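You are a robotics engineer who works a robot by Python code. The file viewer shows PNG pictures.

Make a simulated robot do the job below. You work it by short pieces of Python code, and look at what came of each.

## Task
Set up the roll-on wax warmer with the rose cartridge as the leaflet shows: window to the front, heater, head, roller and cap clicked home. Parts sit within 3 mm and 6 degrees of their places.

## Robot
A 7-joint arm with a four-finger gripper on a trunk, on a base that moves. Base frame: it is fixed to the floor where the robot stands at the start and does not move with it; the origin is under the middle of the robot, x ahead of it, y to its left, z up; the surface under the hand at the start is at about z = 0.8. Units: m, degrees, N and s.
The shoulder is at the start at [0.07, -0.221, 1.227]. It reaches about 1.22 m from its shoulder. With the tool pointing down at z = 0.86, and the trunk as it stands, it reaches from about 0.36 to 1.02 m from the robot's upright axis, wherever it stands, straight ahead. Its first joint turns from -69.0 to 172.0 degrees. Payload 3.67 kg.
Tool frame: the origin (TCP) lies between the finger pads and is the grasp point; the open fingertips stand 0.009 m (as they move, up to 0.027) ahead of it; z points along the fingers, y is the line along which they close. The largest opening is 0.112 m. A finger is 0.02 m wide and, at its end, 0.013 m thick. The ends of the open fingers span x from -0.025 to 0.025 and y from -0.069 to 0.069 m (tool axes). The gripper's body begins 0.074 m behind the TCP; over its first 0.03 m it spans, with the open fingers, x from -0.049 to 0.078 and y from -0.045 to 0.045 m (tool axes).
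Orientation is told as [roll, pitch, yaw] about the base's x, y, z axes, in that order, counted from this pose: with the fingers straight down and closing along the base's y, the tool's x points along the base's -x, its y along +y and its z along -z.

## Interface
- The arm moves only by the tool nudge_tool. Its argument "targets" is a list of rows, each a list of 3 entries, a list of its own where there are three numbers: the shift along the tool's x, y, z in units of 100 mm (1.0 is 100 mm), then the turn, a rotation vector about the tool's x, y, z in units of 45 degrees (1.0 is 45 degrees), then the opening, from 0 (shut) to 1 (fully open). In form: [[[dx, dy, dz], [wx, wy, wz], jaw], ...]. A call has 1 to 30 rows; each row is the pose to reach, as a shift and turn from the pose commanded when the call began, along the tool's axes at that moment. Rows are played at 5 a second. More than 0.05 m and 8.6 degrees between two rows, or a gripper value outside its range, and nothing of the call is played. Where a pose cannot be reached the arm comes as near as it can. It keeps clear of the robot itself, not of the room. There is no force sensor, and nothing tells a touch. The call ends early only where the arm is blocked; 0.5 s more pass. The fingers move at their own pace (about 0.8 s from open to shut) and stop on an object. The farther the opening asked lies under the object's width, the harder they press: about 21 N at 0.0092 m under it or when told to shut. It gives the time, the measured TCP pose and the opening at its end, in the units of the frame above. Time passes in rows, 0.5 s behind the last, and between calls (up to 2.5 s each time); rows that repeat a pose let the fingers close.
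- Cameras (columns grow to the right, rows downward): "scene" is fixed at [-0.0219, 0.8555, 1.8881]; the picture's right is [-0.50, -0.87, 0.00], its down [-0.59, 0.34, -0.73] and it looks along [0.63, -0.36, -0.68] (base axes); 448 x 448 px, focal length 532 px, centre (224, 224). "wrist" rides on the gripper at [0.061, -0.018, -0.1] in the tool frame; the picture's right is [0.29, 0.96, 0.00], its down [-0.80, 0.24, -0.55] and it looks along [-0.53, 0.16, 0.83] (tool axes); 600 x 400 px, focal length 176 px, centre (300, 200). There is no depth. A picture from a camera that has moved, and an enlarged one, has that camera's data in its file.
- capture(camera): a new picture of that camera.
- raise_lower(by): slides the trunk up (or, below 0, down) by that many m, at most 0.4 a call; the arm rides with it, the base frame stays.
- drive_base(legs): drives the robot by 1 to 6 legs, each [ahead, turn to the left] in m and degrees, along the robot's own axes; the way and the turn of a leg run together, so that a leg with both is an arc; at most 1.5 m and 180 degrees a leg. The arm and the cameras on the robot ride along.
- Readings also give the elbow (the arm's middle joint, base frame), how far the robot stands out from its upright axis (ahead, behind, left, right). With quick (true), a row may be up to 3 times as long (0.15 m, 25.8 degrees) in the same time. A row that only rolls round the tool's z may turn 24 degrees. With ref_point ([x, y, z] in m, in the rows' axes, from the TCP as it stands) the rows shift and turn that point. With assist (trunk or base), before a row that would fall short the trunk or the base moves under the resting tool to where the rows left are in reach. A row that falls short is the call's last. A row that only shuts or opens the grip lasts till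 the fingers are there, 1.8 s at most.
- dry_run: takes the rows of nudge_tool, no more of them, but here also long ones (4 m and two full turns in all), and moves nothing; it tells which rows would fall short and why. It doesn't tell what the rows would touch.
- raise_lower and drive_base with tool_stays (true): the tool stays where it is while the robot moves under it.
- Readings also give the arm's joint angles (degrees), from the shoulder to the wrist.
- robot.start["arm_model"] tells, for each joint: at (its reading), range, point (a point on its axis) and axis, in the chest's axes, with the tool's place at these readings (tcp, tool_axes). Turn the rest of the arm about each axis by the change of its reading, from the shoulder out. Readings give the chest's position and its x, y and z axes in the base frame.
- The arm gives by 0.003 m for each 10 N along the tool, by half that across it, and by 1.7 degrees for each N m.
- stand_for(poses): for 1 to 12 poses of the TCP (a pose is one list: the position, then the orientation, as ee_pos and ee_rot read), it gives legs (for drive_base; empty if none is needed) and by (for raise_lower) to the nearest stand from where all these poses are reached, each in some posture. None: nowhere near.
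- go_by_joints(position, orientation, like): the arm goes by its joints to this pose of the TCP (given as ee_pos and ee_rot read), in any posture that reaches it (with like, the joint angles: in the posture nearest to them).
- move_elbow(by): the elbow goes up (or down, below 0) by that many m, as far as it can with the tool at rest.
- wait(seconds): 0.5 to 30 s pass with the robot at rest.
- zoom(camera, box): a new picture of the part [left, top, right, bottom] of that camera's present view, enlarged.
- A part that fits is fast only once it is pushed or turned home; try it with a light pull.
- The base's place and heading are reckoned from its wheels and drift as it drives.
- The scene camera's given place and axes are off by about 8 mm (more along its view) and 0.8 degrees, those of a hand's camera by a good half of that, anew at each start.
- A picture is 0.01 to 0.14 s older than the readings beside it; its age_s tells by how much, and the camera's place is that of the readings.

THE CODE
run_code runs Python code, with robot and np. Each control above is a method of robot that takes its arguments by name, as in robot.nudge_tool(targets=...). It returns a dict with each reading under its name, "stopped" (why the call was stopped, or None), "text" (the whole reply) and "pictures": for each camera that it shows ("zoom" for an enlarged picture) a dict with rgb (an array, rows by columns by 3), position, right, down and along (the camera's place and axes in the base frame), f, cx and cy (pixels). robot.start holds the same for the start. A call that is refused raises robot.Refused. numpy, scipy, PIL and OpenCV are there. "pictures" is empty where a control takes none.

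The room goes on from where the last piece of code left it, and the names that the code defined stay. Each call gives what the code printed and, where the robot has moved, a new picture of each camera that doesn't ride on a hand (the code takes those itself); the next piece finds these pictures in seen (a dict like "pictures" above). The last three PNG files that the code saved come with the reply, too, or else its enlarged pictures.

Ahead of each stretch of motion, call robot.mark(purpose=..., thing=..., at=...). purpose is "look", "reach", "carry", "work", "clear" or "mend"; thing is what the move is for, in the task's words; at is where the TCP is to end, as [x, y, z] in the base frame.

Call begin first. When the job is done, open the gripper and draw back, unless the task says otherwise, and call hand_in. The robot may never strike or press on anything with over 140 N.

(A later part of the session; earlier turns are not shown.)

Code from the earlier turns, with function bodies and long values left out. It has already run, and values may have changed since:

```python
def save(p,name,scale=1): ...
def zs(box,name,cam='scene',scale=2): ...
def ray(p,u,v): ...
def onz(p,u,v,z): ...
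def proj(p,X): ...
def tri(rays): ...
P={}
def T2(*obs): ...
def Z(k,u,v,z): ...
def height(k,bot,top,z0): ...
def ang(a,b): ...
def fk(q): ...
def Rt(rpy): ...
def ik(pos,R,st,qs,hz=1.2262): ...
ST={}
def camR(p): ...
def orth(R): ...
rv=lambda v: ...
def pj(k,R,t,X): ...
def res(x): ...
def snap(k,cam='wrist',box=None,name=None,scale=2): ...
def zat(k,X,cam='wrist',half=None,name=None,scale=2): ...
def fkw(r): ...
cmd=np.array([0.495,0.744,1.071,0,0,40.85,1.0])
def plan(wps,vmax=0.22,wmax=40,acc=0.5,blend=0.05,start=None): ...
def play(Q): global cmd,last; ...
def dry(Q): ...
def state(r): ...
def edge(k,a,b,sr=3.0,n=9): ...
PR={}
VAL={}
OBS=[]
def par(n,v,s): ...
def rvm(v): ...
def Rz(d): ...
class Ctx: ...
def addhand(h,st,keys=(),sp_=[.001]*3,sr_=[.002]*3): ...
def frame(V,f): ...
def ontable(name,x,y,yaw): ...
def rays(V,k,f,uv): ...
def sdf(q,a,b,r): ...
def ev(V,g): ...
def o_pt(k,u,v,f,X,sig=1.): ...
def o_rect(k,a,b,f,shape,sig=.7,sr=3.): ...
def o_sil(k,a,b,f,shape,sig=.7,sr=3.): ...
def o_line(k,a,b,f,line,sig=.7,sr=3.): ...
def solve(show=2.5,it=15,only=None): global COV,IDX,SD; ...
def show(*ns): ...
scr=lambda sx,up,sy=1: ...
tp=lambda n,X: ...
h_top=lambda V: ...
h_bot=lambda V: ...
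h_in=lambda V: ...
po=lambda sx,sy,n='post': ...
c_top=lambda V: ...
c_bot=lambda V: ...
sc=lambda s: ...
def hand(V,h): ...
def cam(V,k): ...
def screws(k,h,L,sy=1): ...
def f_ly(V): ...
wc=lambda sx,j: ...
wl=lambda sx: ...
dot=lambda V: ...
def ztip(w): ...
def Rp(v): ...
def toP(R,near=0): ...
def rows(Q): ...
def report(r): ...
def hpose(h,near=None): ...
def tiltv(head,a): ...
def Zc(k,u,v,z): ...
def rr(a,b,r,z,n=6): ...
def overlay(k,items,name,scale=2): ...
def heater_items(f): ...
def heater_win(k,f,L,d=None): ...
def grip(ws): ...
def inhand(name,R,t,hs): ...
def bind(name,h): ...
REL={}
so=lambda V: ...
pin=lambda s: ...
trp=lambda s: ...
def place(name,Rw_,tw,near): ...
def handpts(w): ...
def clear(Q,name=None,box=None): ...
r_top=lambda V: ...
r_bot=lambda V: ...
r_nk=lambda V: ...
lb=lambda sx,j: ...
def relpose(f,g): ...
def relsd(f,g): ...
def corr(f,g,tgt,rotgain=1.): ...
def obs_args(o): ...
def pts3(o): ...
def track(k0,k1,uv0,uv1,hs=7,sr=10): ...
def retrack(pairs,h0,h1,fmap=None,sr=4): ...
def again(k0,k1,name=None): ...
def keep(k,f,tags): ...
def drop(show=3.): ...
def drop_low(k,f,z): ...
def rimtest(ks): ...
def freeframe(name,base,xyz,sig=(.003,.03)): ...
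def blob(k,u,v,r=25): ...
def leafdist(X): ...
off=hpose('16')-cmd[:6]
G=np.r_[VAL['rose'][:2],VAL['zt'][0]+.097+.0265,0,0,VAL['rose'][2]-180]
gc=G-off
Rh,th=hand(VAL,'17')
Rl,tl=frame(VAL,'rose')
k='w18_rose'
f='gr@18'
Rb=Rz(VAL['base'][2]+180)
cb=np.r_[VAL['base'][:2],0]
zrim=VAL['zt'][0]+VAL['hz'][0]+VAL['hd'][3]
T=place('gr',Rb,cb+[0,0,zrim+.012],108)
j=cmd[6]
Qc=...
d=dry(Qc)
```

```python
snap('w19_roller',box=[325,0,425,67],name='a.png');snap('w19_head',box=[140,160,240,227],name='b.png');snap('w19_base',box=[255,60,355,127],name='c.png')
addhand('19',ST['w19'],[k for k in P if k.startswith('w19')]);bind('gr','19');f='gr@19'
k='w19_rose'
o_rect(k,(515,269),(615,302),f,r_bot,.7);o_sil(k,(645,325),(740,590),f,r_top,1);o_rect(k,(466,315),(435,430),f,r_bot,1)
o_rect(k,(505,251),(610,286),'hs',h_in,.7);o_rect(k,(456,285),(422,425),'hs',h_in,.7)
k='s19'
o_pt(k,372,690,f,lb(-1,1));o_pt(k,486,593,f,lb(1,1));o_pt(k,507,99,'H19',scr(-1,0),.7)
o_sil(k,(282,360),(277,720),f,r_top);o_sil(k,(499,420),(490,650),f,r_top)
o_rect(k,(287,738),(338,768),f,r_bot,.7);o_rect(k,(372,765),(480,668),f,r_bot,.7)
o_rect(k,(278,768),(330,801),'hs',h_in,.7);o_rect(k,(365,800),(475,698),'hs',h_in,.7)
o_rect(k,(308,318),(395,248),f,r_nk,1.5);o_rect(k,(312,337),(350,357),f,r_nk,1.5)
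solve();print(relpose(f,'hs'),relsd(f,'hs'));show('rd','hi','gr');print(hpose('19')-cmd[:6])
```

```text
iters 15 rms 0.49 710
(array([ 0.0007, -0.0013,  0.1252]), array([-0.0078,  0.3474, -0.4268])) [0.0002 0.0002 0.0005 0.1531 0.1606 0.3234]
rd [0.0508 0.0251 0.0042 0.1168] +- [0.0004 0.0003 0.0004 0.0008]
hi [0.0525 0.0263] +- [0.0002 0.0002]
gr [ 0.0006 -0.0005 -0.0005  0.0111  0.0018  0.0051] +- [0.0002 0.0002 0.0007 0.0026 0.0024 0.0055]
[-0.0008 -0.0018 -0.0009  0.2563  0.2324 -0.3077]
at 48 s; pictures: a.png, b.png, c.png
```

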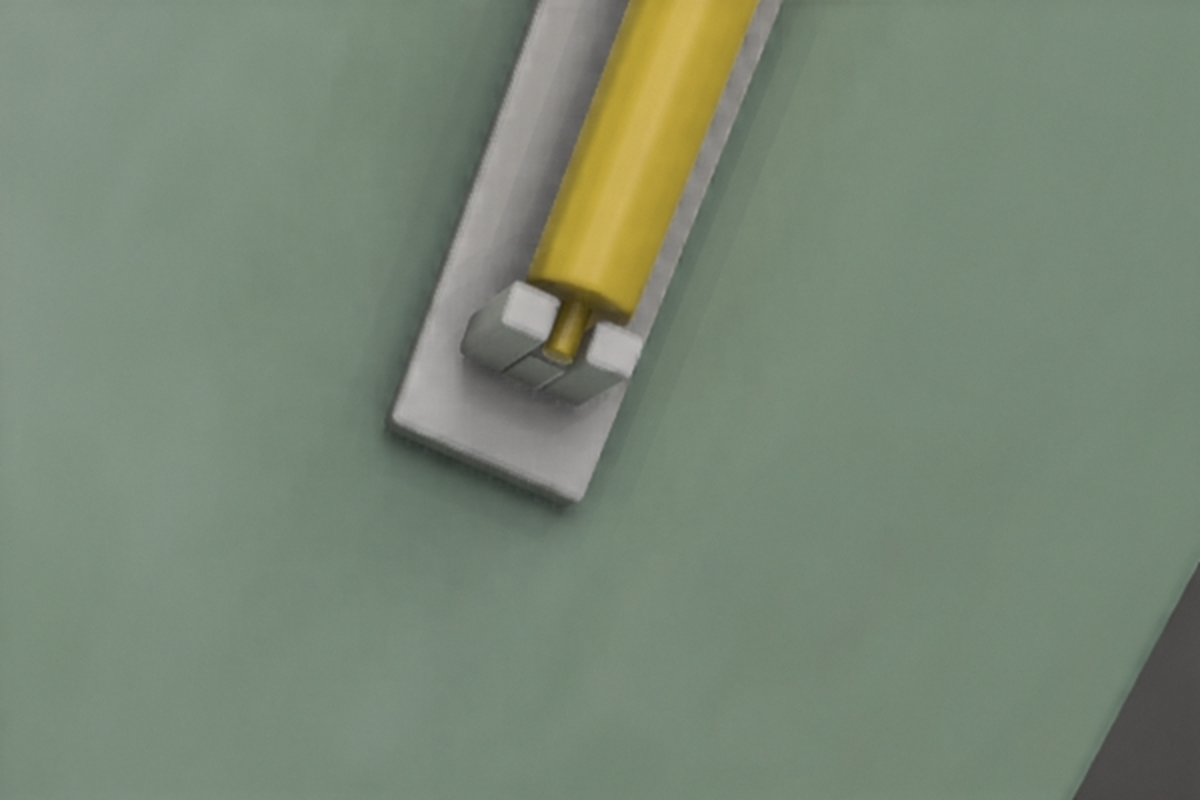

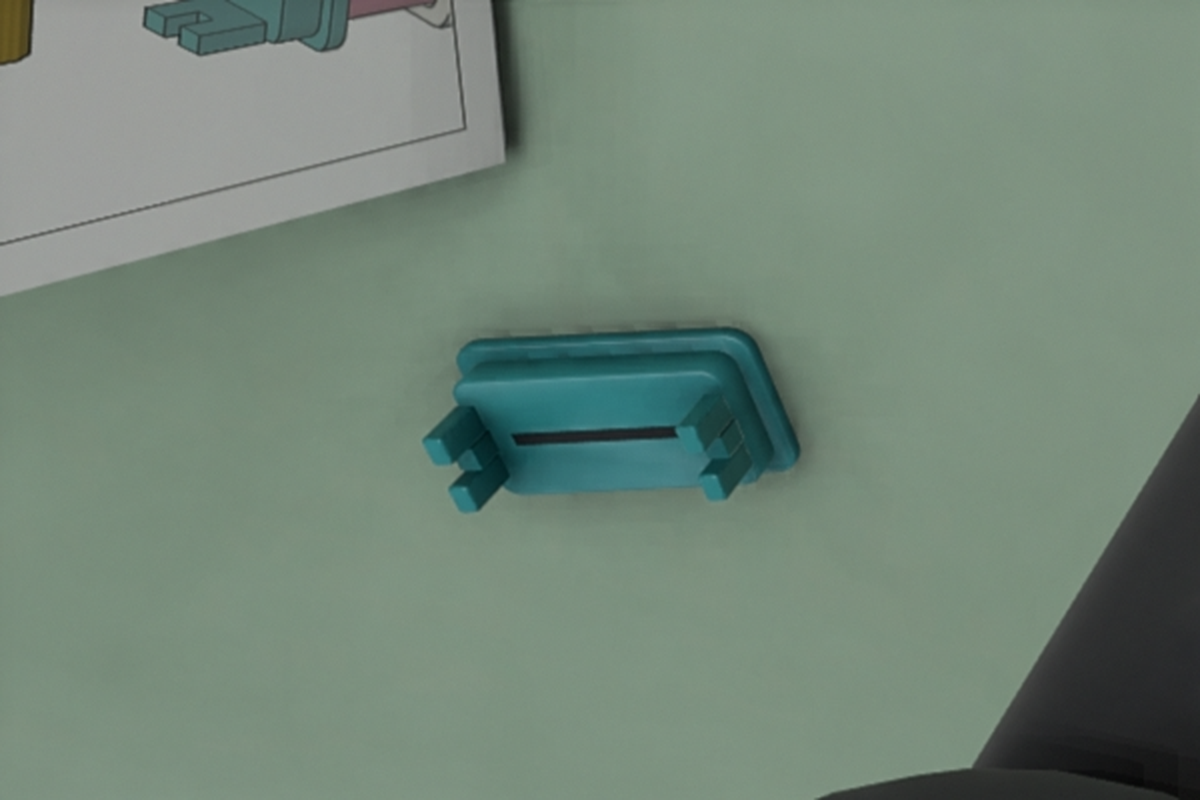

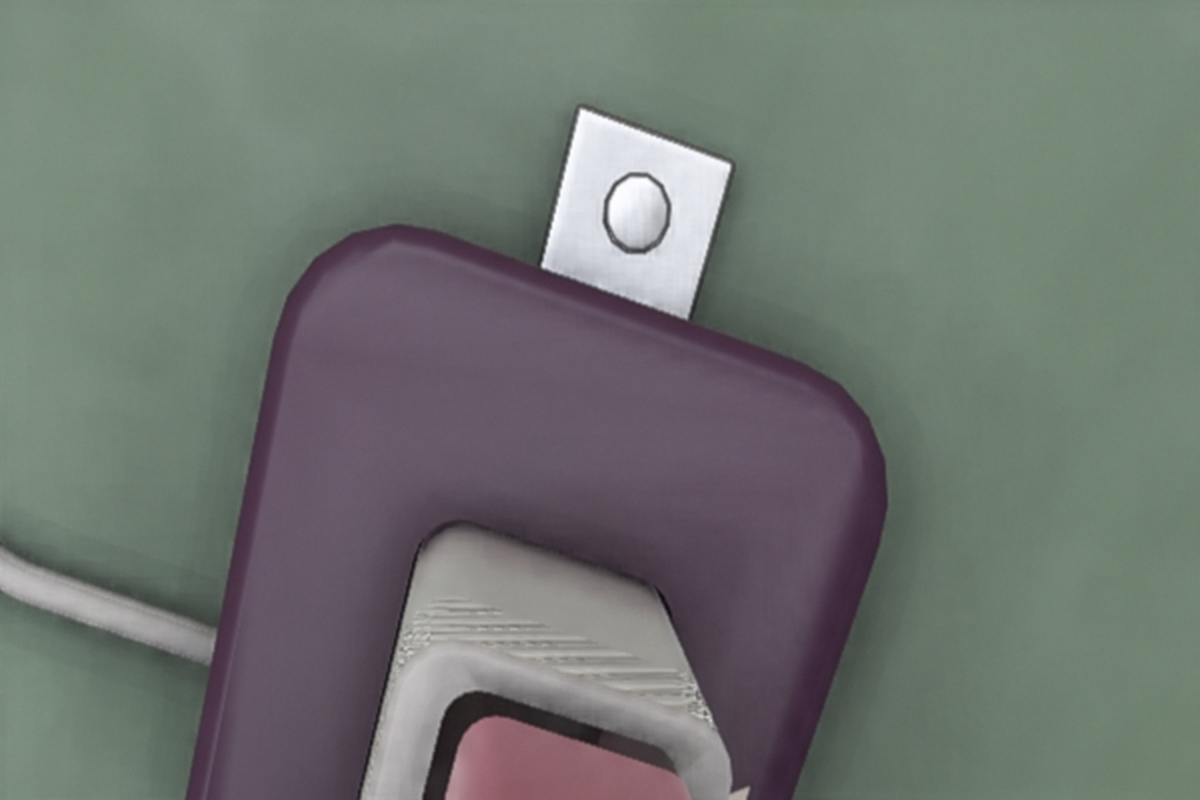

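```python
k='w19_base';o_pt(k,581,105,'base',po(-1,-1,'tab'),1.5);o_pt(k,735,164,'base',po(-1,1,'tab'),1.5);o_pt(k,637,213,'base',sc(-1),1.5)
k='w19_roller';o_pt(k,530,308,'stand',po(1,-1,'spost'),1.5);o_pt(k,614,349,'stand',po(1,1,'spost'),1.5);o_pt(k,392,418,'stand',po(1,-1,'spl'),1.5);o_pt(k,582,499,'stand',po(1,1,'spl'),1.5)
k='w19_head'
for u,v,sx,sy in [(437,451,1,-1),(464,499,1,1),(690,438,-1,-1),(713,487,-1,1)]: o_pt(k,u,v,'head',po(sx,sy),1.2)
o_pt(k,511,434,'head',po(1,-1,'slit'),1.2);o_pt(k,517,446,'head',po(1,1,'slit'),1.2)
solve(it=6);print(relpose(f,'hs'))
T=corr('gr@19','hs',[0,0,VAL['hd'][3]+.002]);print(T)
robot.mark(purpose='carry',thing='rose cartridge',at=list(map(float,T[:3]-[0,0,.095])))
r=play(plan([[*T,cmd[6]]],vmax=.03,acc=.15))
again('w19_rose','w20_rose','b.png');again('s19','s20','c.png');again('w19_base','w20_base');addhand('20',ST['s20'],['w20_rose','w20_base'])
retrack([('w19_rose','w20_rose'),('w19_base','w20_base'),('s19','s20')],'19','20',sr=2.5);print(relpose('gr@20','hs'))
```

```text
iters 6 rms 0.49 736
(array([ 0.0007, -0.0013,  0.1252]), array([ 0.0112,  0.3355, -0.4425]))
[  0.7434   0.3629   1.0562  -0.0493   0.5899 108.3479]
cmd [  0.7434   0.3629   1.0562  -0.0493   0.5899 108.3479   0.1161] 
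 ee-cmd mm [ 0.1 -1.1 -0.5] fk-cmd [-0.7  0.2  0.2] rot-cmd [ 0.31 -0.09 -0.25] w 0.0253 q [141.1, 66.3, 36.8, 126.3, -77.2, -75.4, -17.9] chest [0.0819, 0.2605, 1.2287] t 49.3  None
iters 3 rms 0.4 12
iters 4 rms 1.11 34
  res 378 w20_rose hs rect [476. 288. 438. 432.] [2.7 2.1]
  res 381 s20 gr@20 rect [271. 764. 320. 797.] [3.1 3.2]
(array([-0.0012,  0.0015,  0.1167]), array([ 0.231 , -0.0717,  0.0725]))
at 49 s; pictures: scene, b.png, c.png
```

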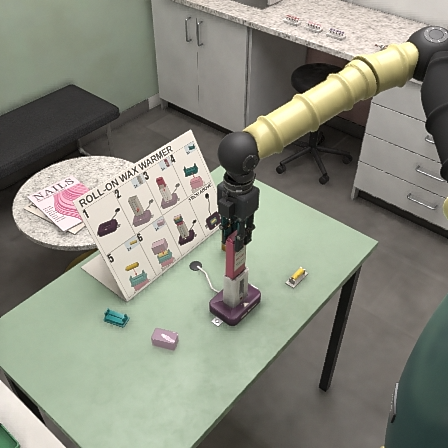

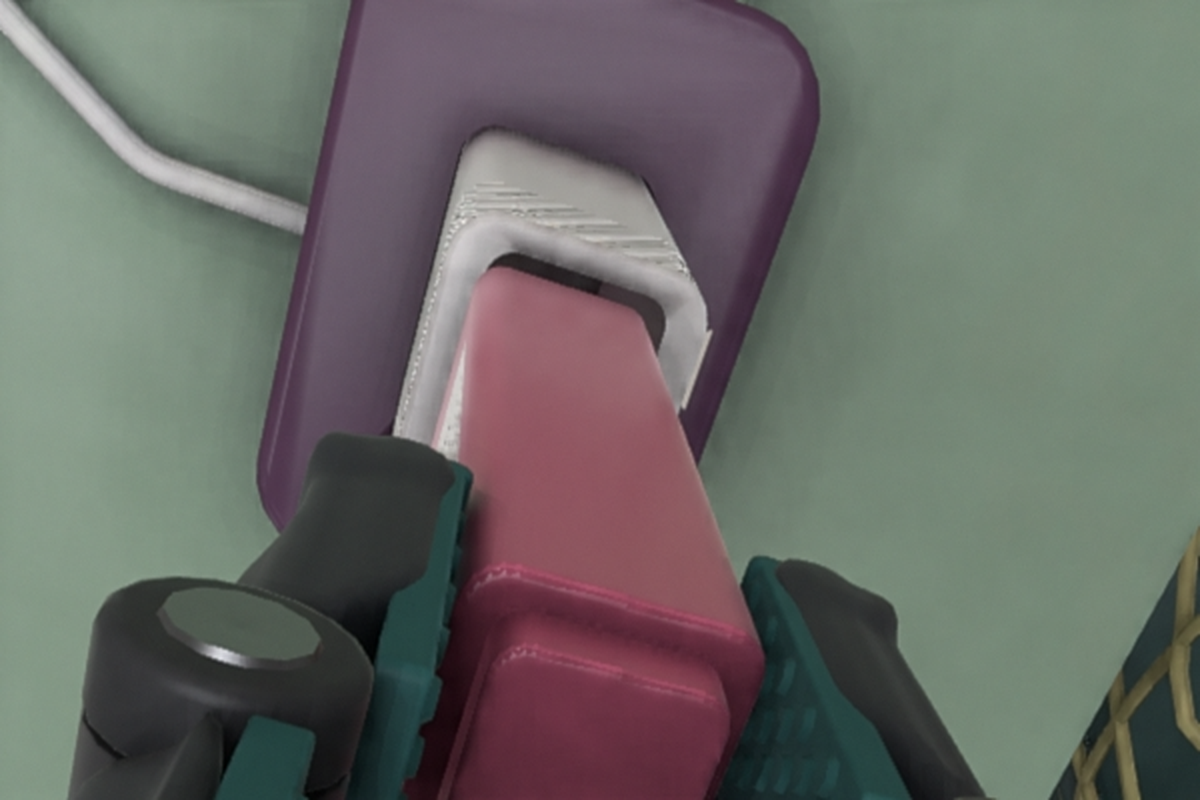

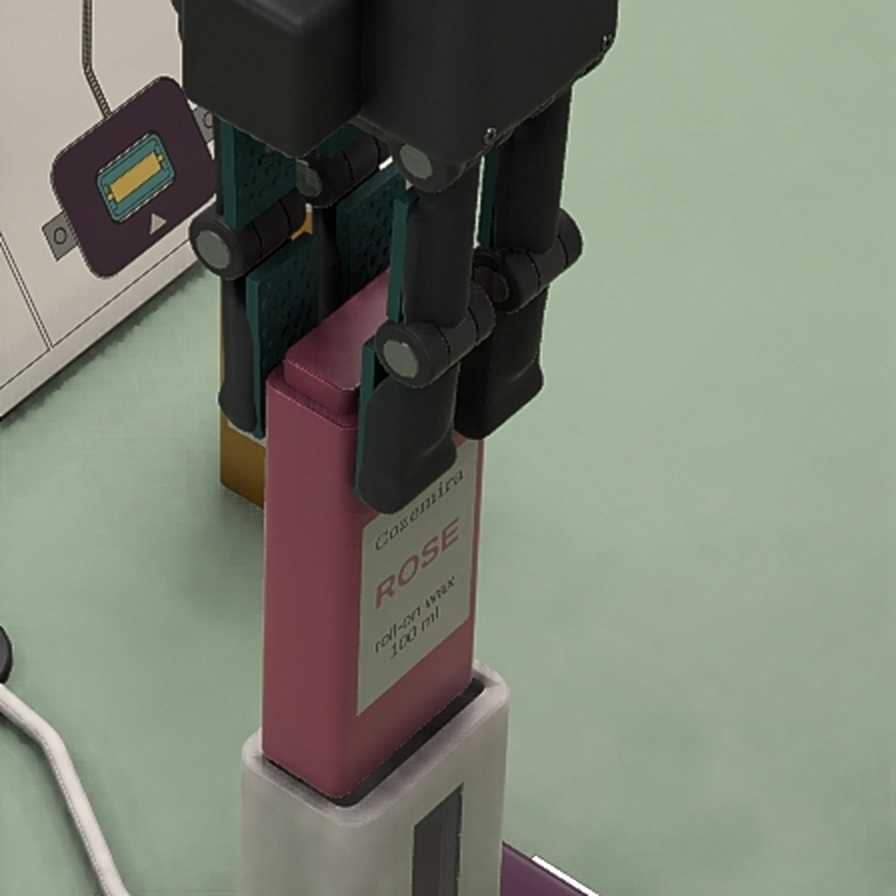

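```python
drop(2.5);solve(only=['H20']);print(relpose('gr@20','hs'),hpose('20')-cmd[:6])
T=corr('gr@20','hs',[0,0,VAL['hd'][3]+.001],0);print(T)
r=play([[*T,cmd[6]]])
again('w19_rose','w21_rose','b.png');again('s19','s21','c.png');again('w19_base','w21_base');addhand('21',ST['s21'],['w21_rose','w21_base'])
retrack([('w20_rose','w21_rose'),('w20_base','w21_base'),('s20','s21')],'20','21',sr=2.5);print(relpose('gr@21','hs'),hpose('21')-cmd[:6])
```

```text
dropped 2
iters 3 rms 0.43 30
(array([-0.001 ,  0.0017,  0.1167]), array([ 0.2603, -0.0452,  0.029 ])) [-0.0001 -0.0004 -0.0006  0.2813 -0.0535 -0.2703]
[  0.7421   0.3613   1.055   -0.0493   0.5899 108.3479]
cmd [  0.7421   0.3613   1.055   -0.0493   0.5899 108.3479   0.1161] 
 ee-cmd mm [-0.4 -2.  -1.7] fk-cmd [-0.9 -0.8 -0.4] rot-cmd [ 0.4  -0.05 -0.25] w 0.0253 q [141.2, 66.6, 36.6, 126.6, -77.4, -75.5, -17.9] chest [0.0819, 0.2602, 1.2287] t 49.7  None
iters 4 rms 0.61 12
iters 4 rms 0.75 30
(array([ 0.0006, -0.    ,  0.1145]), array([0.1526, 0.1154, 0.0241])) [ 0.0004 -0.0013 -0.0017  0.4008  0.0986 -0.2749]
at 50 s; pictures: scene, b.png, c.png
```

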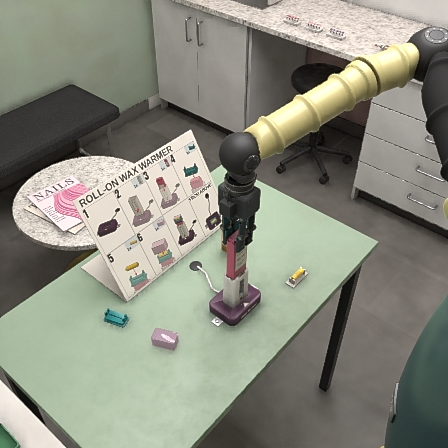

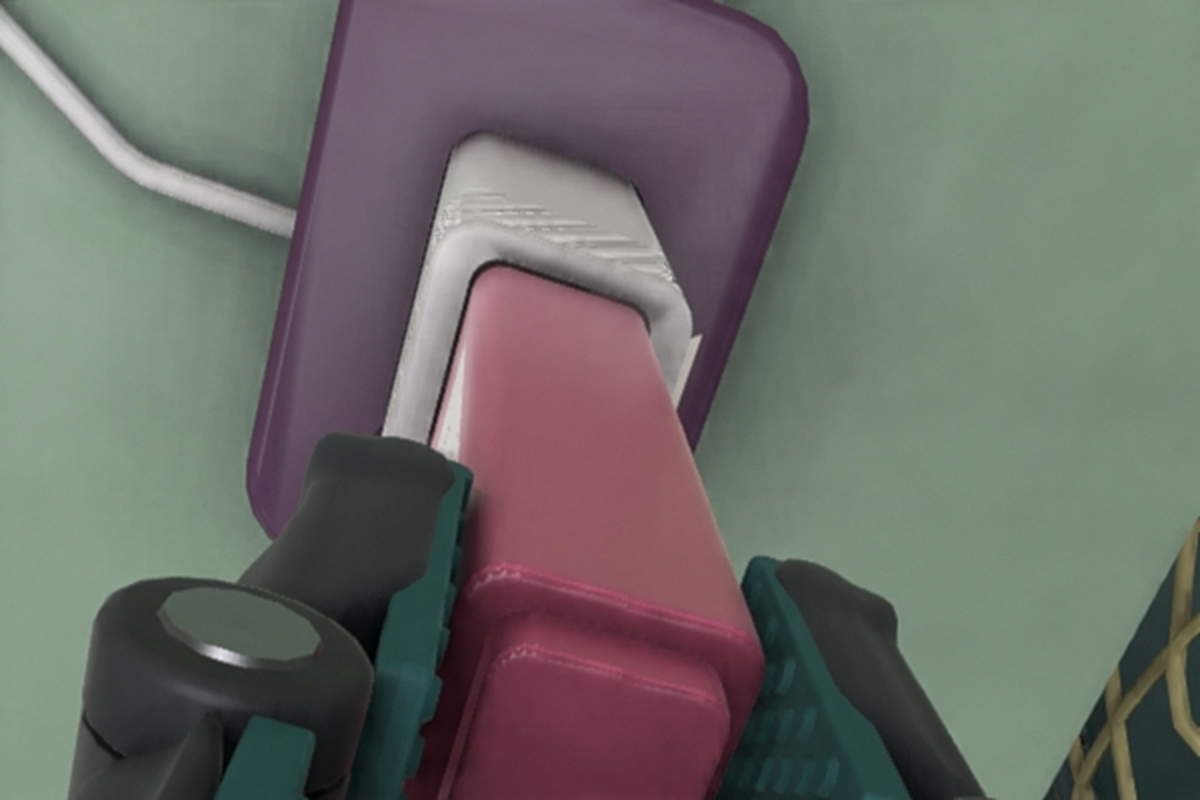

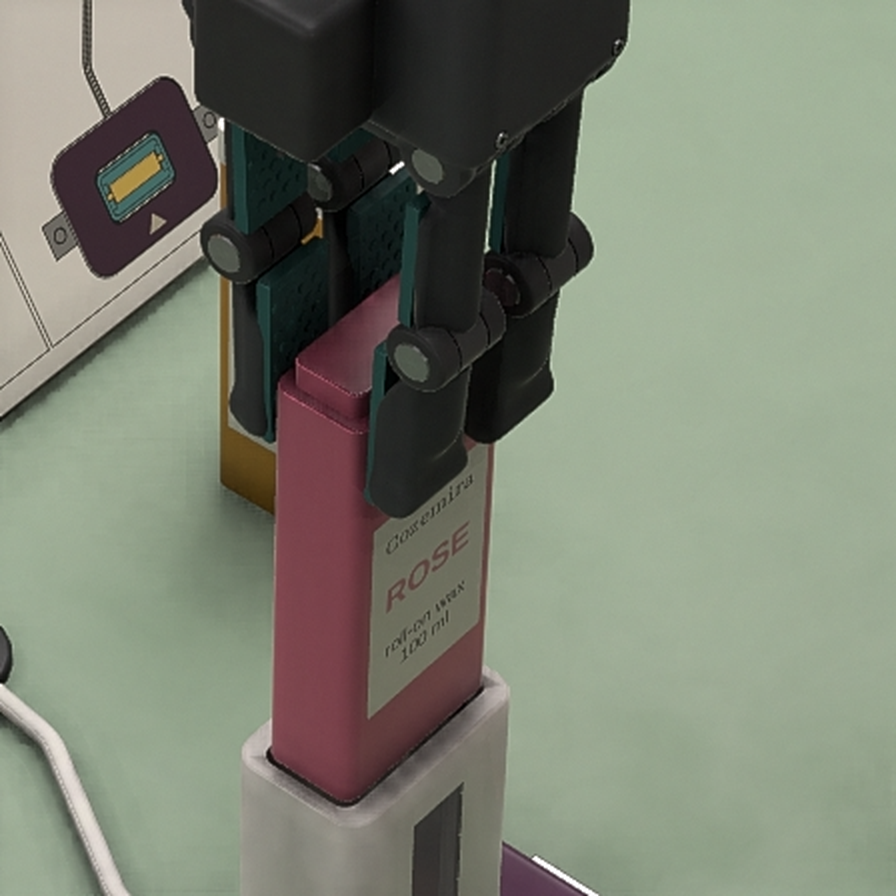

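```python
T1=corr('gr@21','hs',[0.0001,0,.108],0);T=corr('gr@21','hs',[0.0001,0,.0195],0);print(T)
robot.mark(purpose='carry',thing='rose cartridge',at=list(map(float,T[:3])))
r=play(plan([[*T1,cmd[6],.015],[*(T+[0,0,.008,0,0,0]),cmd[6],.05],[*T,cmd[6],.02]],acc=.1,blend=.002))
again('w19_rose','w22_rose','b.png');again('s8','s22','c.png');rimtest(['s15','s16h','s22'])
zat('s22b',[.742,.362,.94],'scene',half=42,name='a.png')
```

```text
[  0.742    0.3618   0.96    -0.0493   0.5899 108.3479]
cmd [  0.742    0.3618   0.96    -0.0493   0.5899 108.3479   0.1161] 
 ee-cmd mm [ 0.1 -0.7 -0.8] fk-cmd [-0.1  0.2  0. ] rot-cmd [0.14 0.07 0.25] w 0.0253 q [132.5, 64.9, 33.5, 126.4, -85.3, -66.7, -15.8] chest [0.0819, 0.2603, 1.229] t 53.0  None
s15 [154.81 175.28 164.94 181.68 114.09 242.5  112.87 347.5  224.32 150.31
 142.26 229.09]
s16h [154.77 175.24 164.88 181.62 116.09 242.53 112.87 347.5  224.36 150.24
 142.26 229.09]
s22 [154.95 175.45 162.85 179.37 115.59 242.53 112.91 347.5  222.6  153.33
 139.61 233.32]
at 53 s; pictures: scene, b.png, c.png, a.png
```

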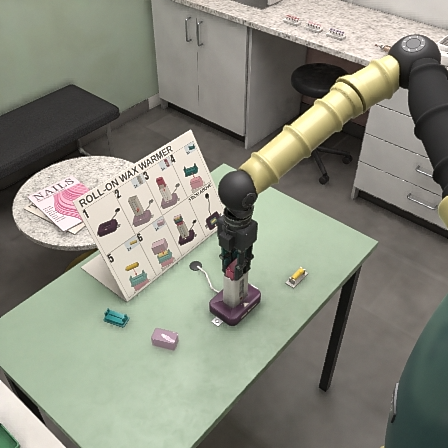

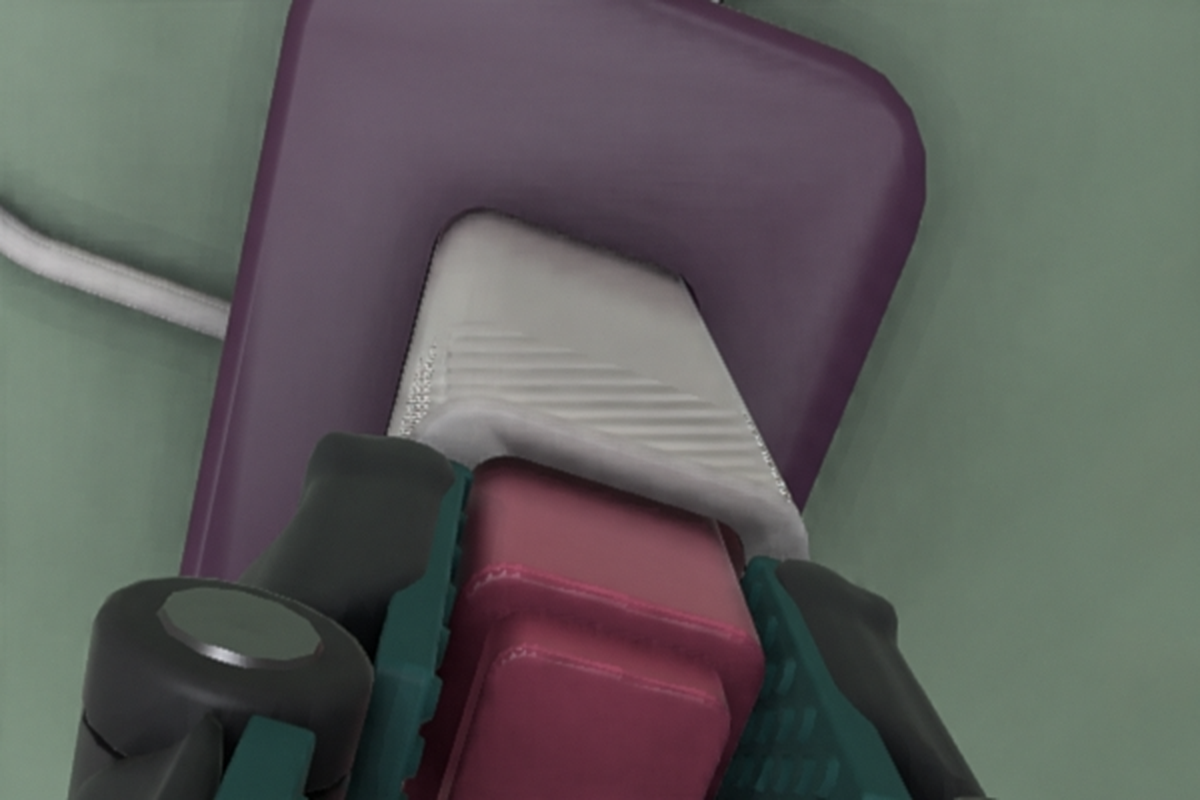

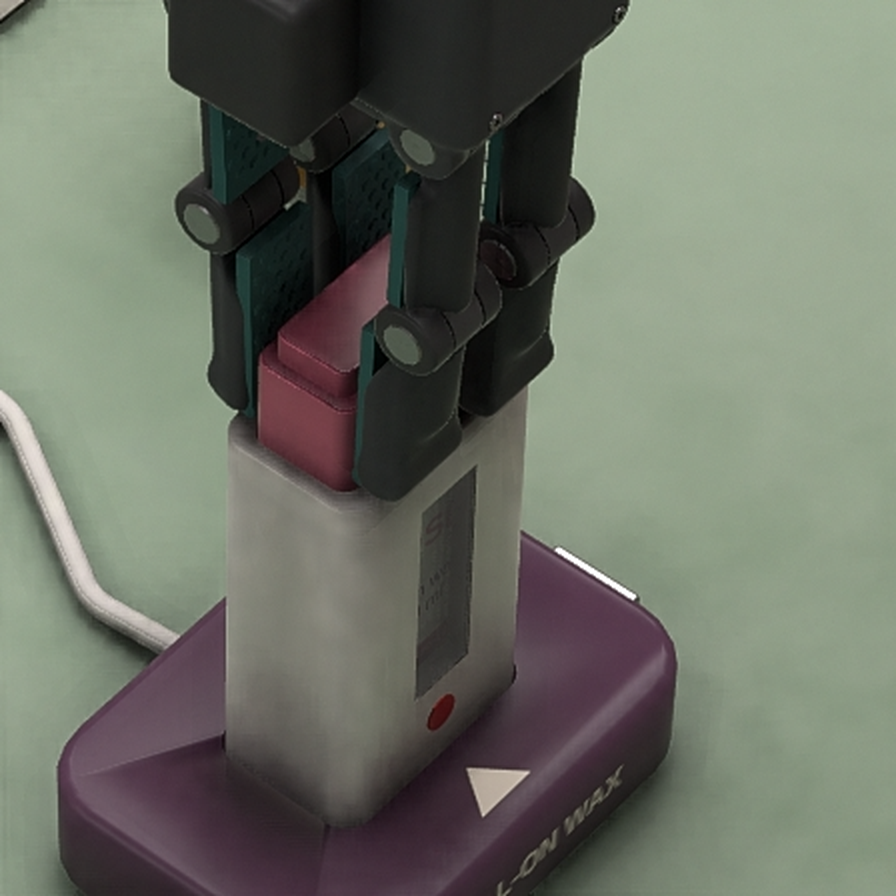

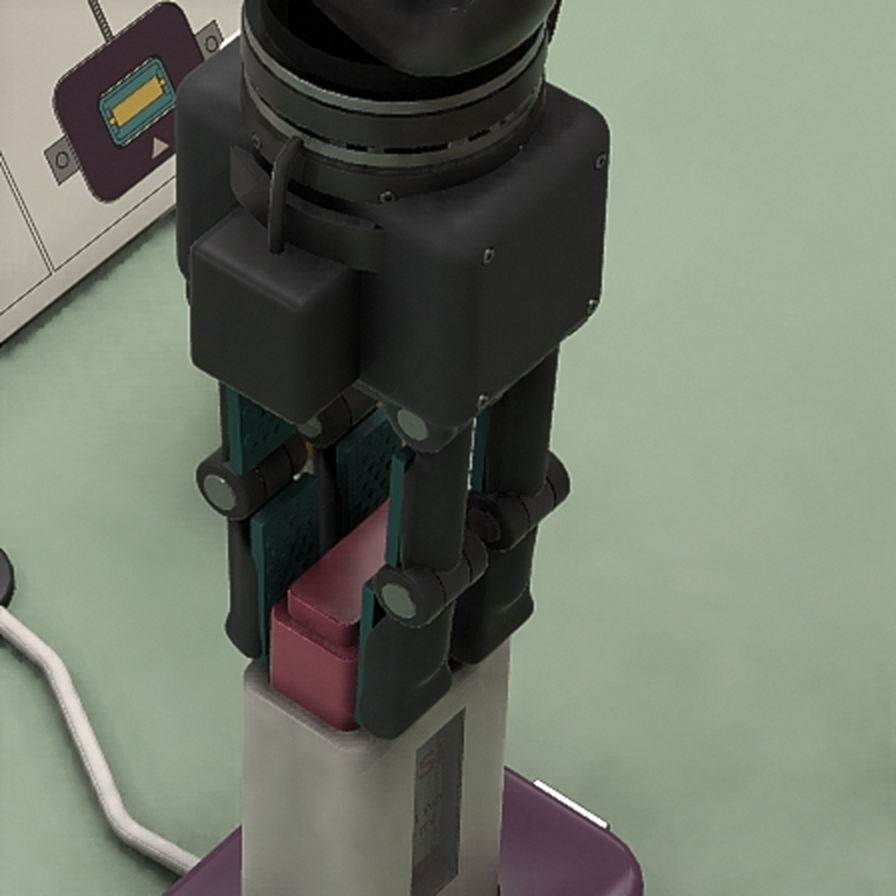

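```python
par('fl',[.06,.034,.005,.003],[.003,.003,.002,.0015]);par('hb',[.055,.029,.004],[.003,.003,.002])
f_top=lambda V:V['fl'];f_bot=lambda V:[*V['fl'][:3],.0005];b_top=lambda V:[*V['hb'],V['slit'][2]-.0006]
o_rect('s_head',(300,497),(500,564),'head',f_bot,1);o_rect('s_head',(535,557),(588,472),'head',f_bot,1)
o_rect('s_head',(380,361),(520,405),'head',b_top,1)
o_rect('w3_head',(160,85),(370,475),'head',f_top,1.5);o_rect('w3_head',(480,487),(1000,15),'head',f_top,1.5)
o_rect('w3_head',(470,413),(900,22),'head',b_top,1.5)
o_rect('w19_head',(490,338),(720,327),'head',f_bot,1.5);o_rect('w19_head',(762,350),(797,440),'head',f_bot,1.5);o_rect('w19_head',(530,494),(690,488),'head',b_top,1.5)
o_rect('w2_head',(290,85),(465,390),'head',f_top,1.5);o_rect('w2_head',(535,400),(930,15),'head',f_top,1.5);o_rect('w2_head',(535,337),(860,18),'head',b_top,1.5)
solve(it=8);show('head','fl','hb','post','slit')
def head_items(f): return [(f,rr(*f_top(VAL)),(255,0,0)),(f,rr(*f_bot(VAL)),(255,0,0)),(f,rr(*b_top(VAL)),(255,255,0)),(f,rr(*VAL['hb'],VAL['fl'][3]),(255,255,0))]+[(f,po(a,b)(VAL)) for a in(1,-1) for b in(1,-1)]
overlay('s_head',head_items('head'),'a.png');overlay('w19_head',head_items('head'),'b.png');overlay('w3_head',head_items('head'),'c.png')
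```

```text
iters 8 rms 0.53 828
  res 335 w18_rose gr@18 rect [561. 460. 703. 513.] [ 0.1 -2.7]
  res 404 s_head head rect [380. 362. 518. 410.] [-1.8 -3.3]
head [ 0.8592  0.6444 37.2859] +- [0.0004 0.0003 0.1746]
fl [0.0604 0.0348 0.0074 0.0032] +- [0.0006 0.0004 0.001  0.0011]
hb [0.055  0.0301 0.004 ] +- [0.003  0.0002 0.002 ]
post [0.025  0.0058 0.0246] +- [0.0001 0.0001 0.0003]
slit [0.019  0.0015 0.0116] +- [0.0001 0.0001 0.0004]
at 53 s; pictures: a.png, b.png, c.png
```

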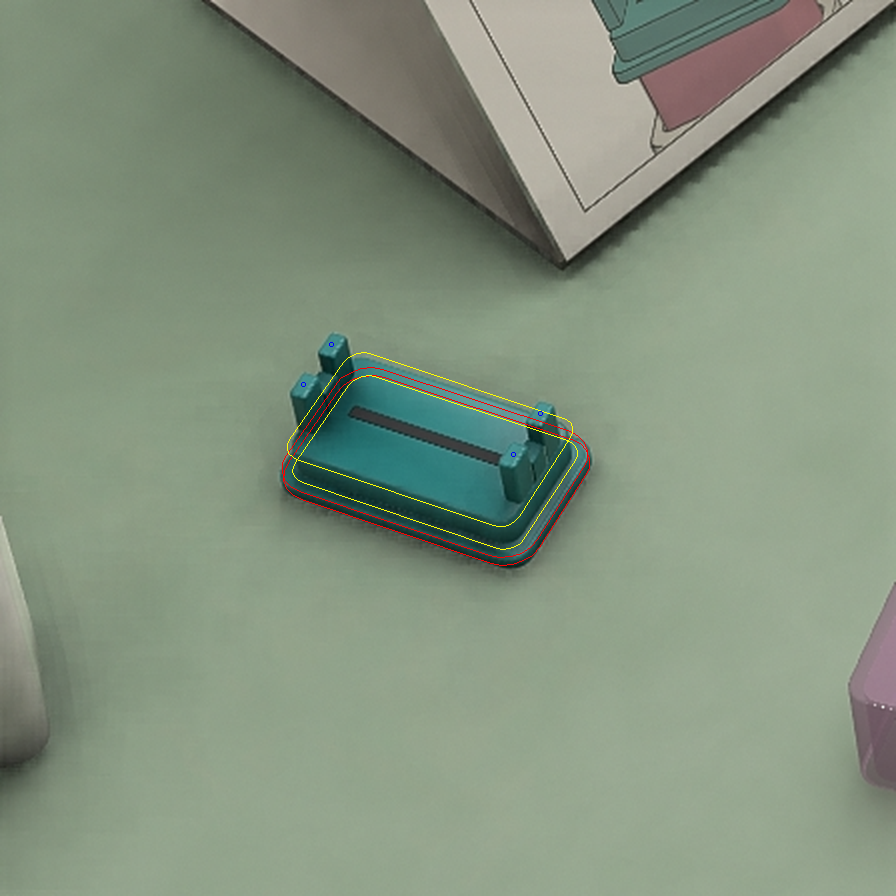

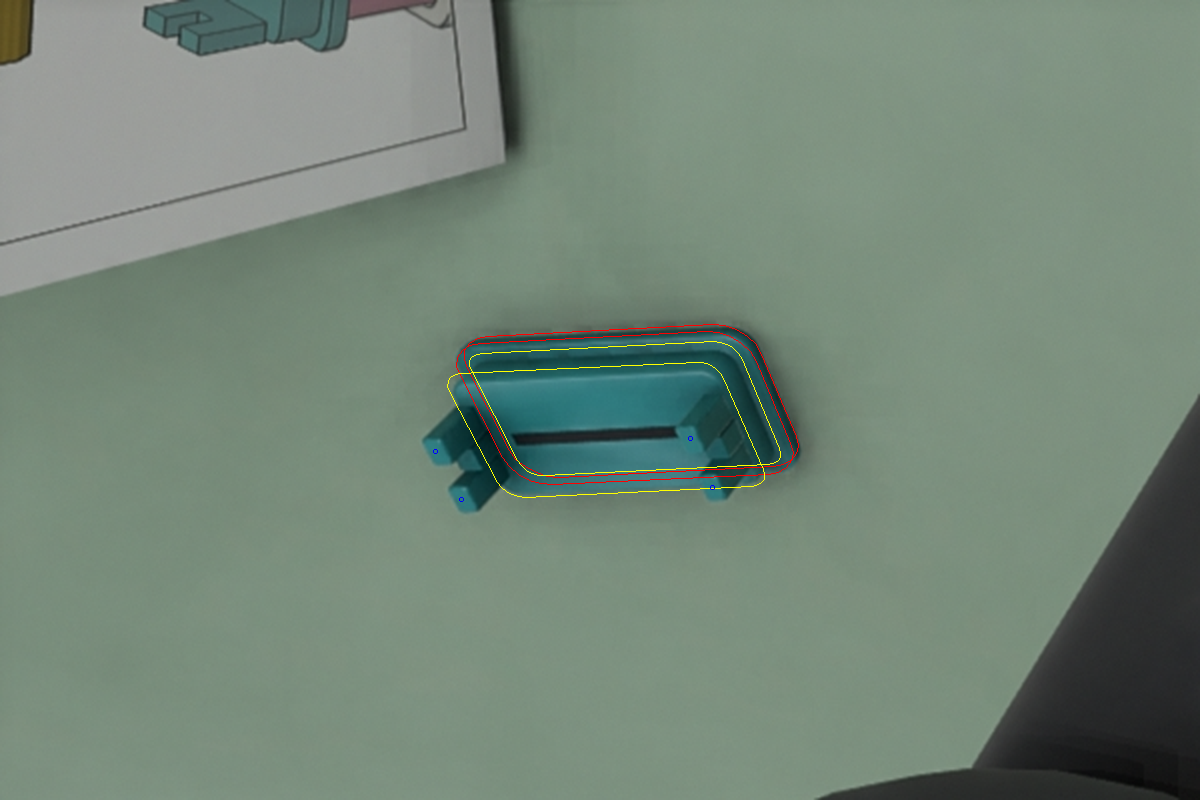

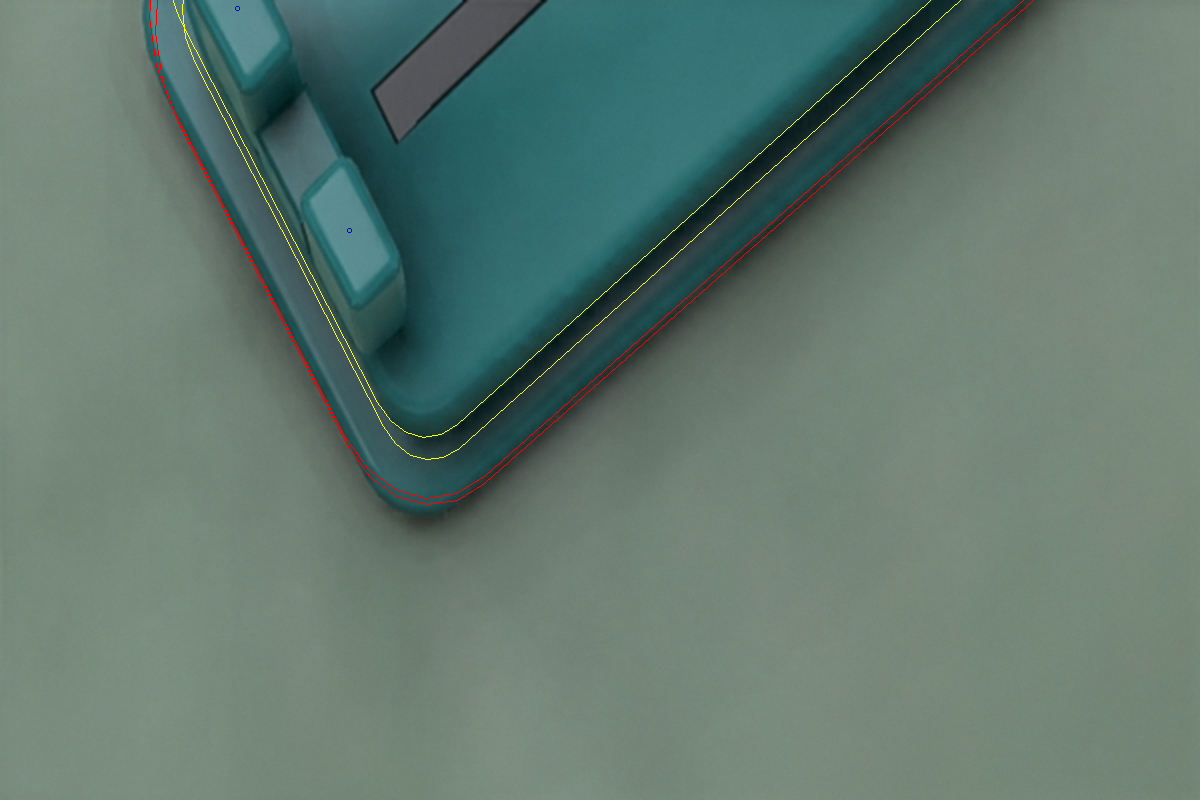

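```python
OBS[:]=[o for o in OBS if not(o['k'] in('w2_head','w3_head') and o['tag']=='rect' and obs_args(o)['shape'] is b_top)]
PR['hb']=(np.array([.054,.028,.004]),np.array([.002,.002,.001]));PR['fl']=(np.array([.06,.034,.005,.003]),np.array([.002,.002,.0005,.001]))
solve(it=6);show('head','fl','hb')
c=cmd.copy();c[2]-=.002
robot.mark(purpose='carry',thing='rose cartridge',at=list(map(float,c[:3])))
r=play([c])
again('s8','s23a')
robot.mark(purpose='clear',thing='rose cartridge',at=list(map(float,c[:3])))
r=play([[*c[:6],.5]])
he=VAL['head']
Q=plan([[c[0],c[1],1.02,*c[3:6],.5,.13],[.80,.56,.97,0,0,60,.5],[he[0],he[1]+.0006,.92,0,0,he[2],.5],[he[0],he[1]+.0006,.868,0,0,he[2],.5,.07]],blend=.035)
o=clear(Q);d=dry(Q);print(np.round(Q,3))
again('s8','s23','c.png')
```

```text
iters 6 rms 0.51 824
  res 335 w18_rose gr@18 rect [561. 460. 703. 513.] [ 0.1 -2.7]
head [ 0.8592  0.6443 37.3628] +- [0.0004 0.0003 0.1834]
fl [0.0597 0.0346 0.0051 0.0031] +- [0.0003 0.0004 0.0005 0.0009]
hb [0.054  0.0274 0.004 ] +- [0.002  0.0007 0.001 ]
cmd [  0.742    0.3618   0.958   -0.0493   0.5899 108.3479   0.1161] 
 ee-cmd mm [-0.3 -0.   0.4] fk-cmd [0.1 0.4 0.6] rot-cmd [0.14 0.07 0.25] w 0.0253 q [132.4, 64.8, 33.4, 126.4, -85.5, -66.5, -15.7] chest [0.082, 0.2603, 1.229] t 53.6  None
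cmd [  0.742    0.3618   0.958   -0.0493   0.5899 108.3479   0.5   ] 
 ee-cmd mm [-0.7  0.3  0. ] fk-cmd [-0.5  0.6 -0.2] rot-cmd [0.14 0.07 0.25] w 0.0553 q [132.3, 64.8, 33.4, 126.4, -85.5, -66.4, -15.7] chest [0.0818, 0.2604, 1.229] t 54.1  None
leaflet [0.214 0.221 0.221 0.2   0.177 0.155 0.134 0.113 0.091 0.061 0.035 0.026
 0.023 0.02  0.018 0.017]
lowest [0.942 0.967 0.988 0.984 0.976 0.968 0.959 0.951 0.94  0.924 0.907 0.892
 0.879 0.865 0.852 0.843]
16 every row is in reach
[[  0.742   0.362   0.968  -0.049   0.59  108.348   0.5  ]
 [  0.742   0.362   0.993  -0.049   0.59  108.326   0.5  ]
 [  0.745   0.373   1.014  -0.047   0.557 105.65    0.5  ]
 [  0.754   0.403   1.01   -0.039   0.468  98.393   0.5  ]
 [  0.763   0.435   1.001  -0.031   0.372  90.455   0.5  ]
 [  0.773   0.468   0.993  -0.023   0.275  82.517   0.5  ]
 [  0.782   0.5     0.985  -0.015   0.178  74.579   0.5  ]
 [  0.792   0.533   0.977  -0.007   0.081  66.641   0.5  ]
 [  0.805   0.565   0.966  -0.001   0.012  58.703   0.5  ]
 [  0.824   0.595   0.95    0.      0.     50.764   0.5  ]
 [  0.844   0.623   0.933   0.      0.     43.105   0.5  ]
 [  0.856   0.64    0.918   0.      0.     38.753   0.5  ]
 [  0.859   0.644   0.905   0.      0.     37.594   0.5  ]
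 [  0.859   0.645   0.891   0.      0.     37.363   0.5  ]
 [  0.859   0.645   0.877   0.      0.     37.363   0.5  ]
 [  0.859   0.645   0.868   0.      0.     37.363   0.5  ]]
at 54 s; pictures: scene, c.png
```

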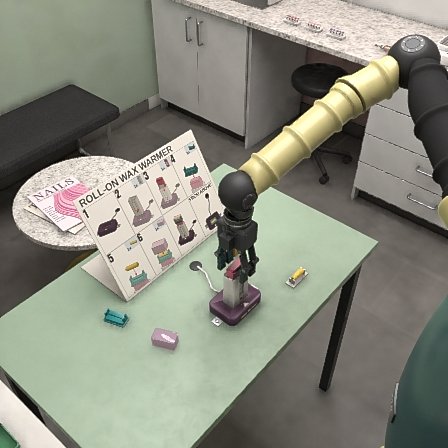

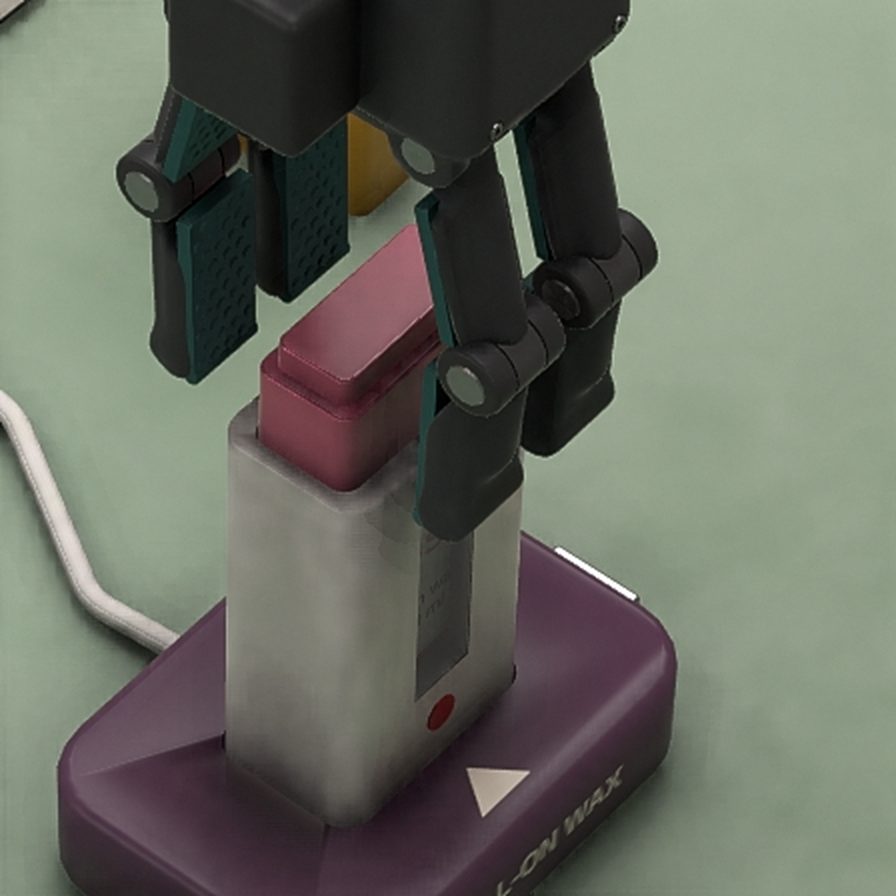

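```python
snap('w23',box=[245,130,380,220],name='a.png');addhand('23',ST['w23'],['w23'])
for k in ['s22','s23a','s23']: print(k,edge(k,(290,325),(385,243),5).mean(0),edge(k,(261,380),(259,430),3).mean(0))
Q=plan([[c[0],c[1],1.02,*c[3:6],.5,.13],[.785,.575,.97,0,0,58,.5],[he[0]-.008,he[1]+.005,.915,0,0,he[2],.5],[he[0],he[1]+.0006,.868,0,0,he[2],.5,.07]],blend=.035)
o=clear(Q)
robot.mark(purpose='reach',thing='head',at=[float(he[0]),float(he[1]),.832])
r=play(Q)
snap('w24');snap('w24_head',box=[225,85,405,205],name='b.png')
zat('s24',[.859,.644,.85],'scene',half=45,name='c.png');again('s8','s24c')
```

```text
s22 [167.2906 140.3093] [128.9312 202.4572]
s23a [168.5733 141.7952] [129.453  202.4781]
s23 [169.2999 142.6371] [129.2273 202.4691]
leaflet [0.214 0.221 0.222 0.204 0.183 0.164 0.145 0.127 0.108 0.079 0.049 0.035
 0.029 0.024 0.02  0.017]
lowest [0.942 0.966 0.988 0.985 0.977 0.969 0.962 0.954 0.945 0.928 0.907 0.891
 0.878 0.865 0.851 0.843]
cmd [ 0.8592  0.6449  0.868   0.      0.     37.3628  0.5   ] 
 ee-cmd mm [-0.8 -0.9  0.4] fk-cmd [ 1.2 -1.3  0.6] rot-cmd [0.16 0.12 0.44] w 0.0553 q [109.3, 29.8, 41.5, 86.1, -66.4, -54.7, 44.6] chest [0.083, 0.2601, 1.2279] t 57.8  None
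at 58 s; pictures: scene, a.png, b.png, c.png
```

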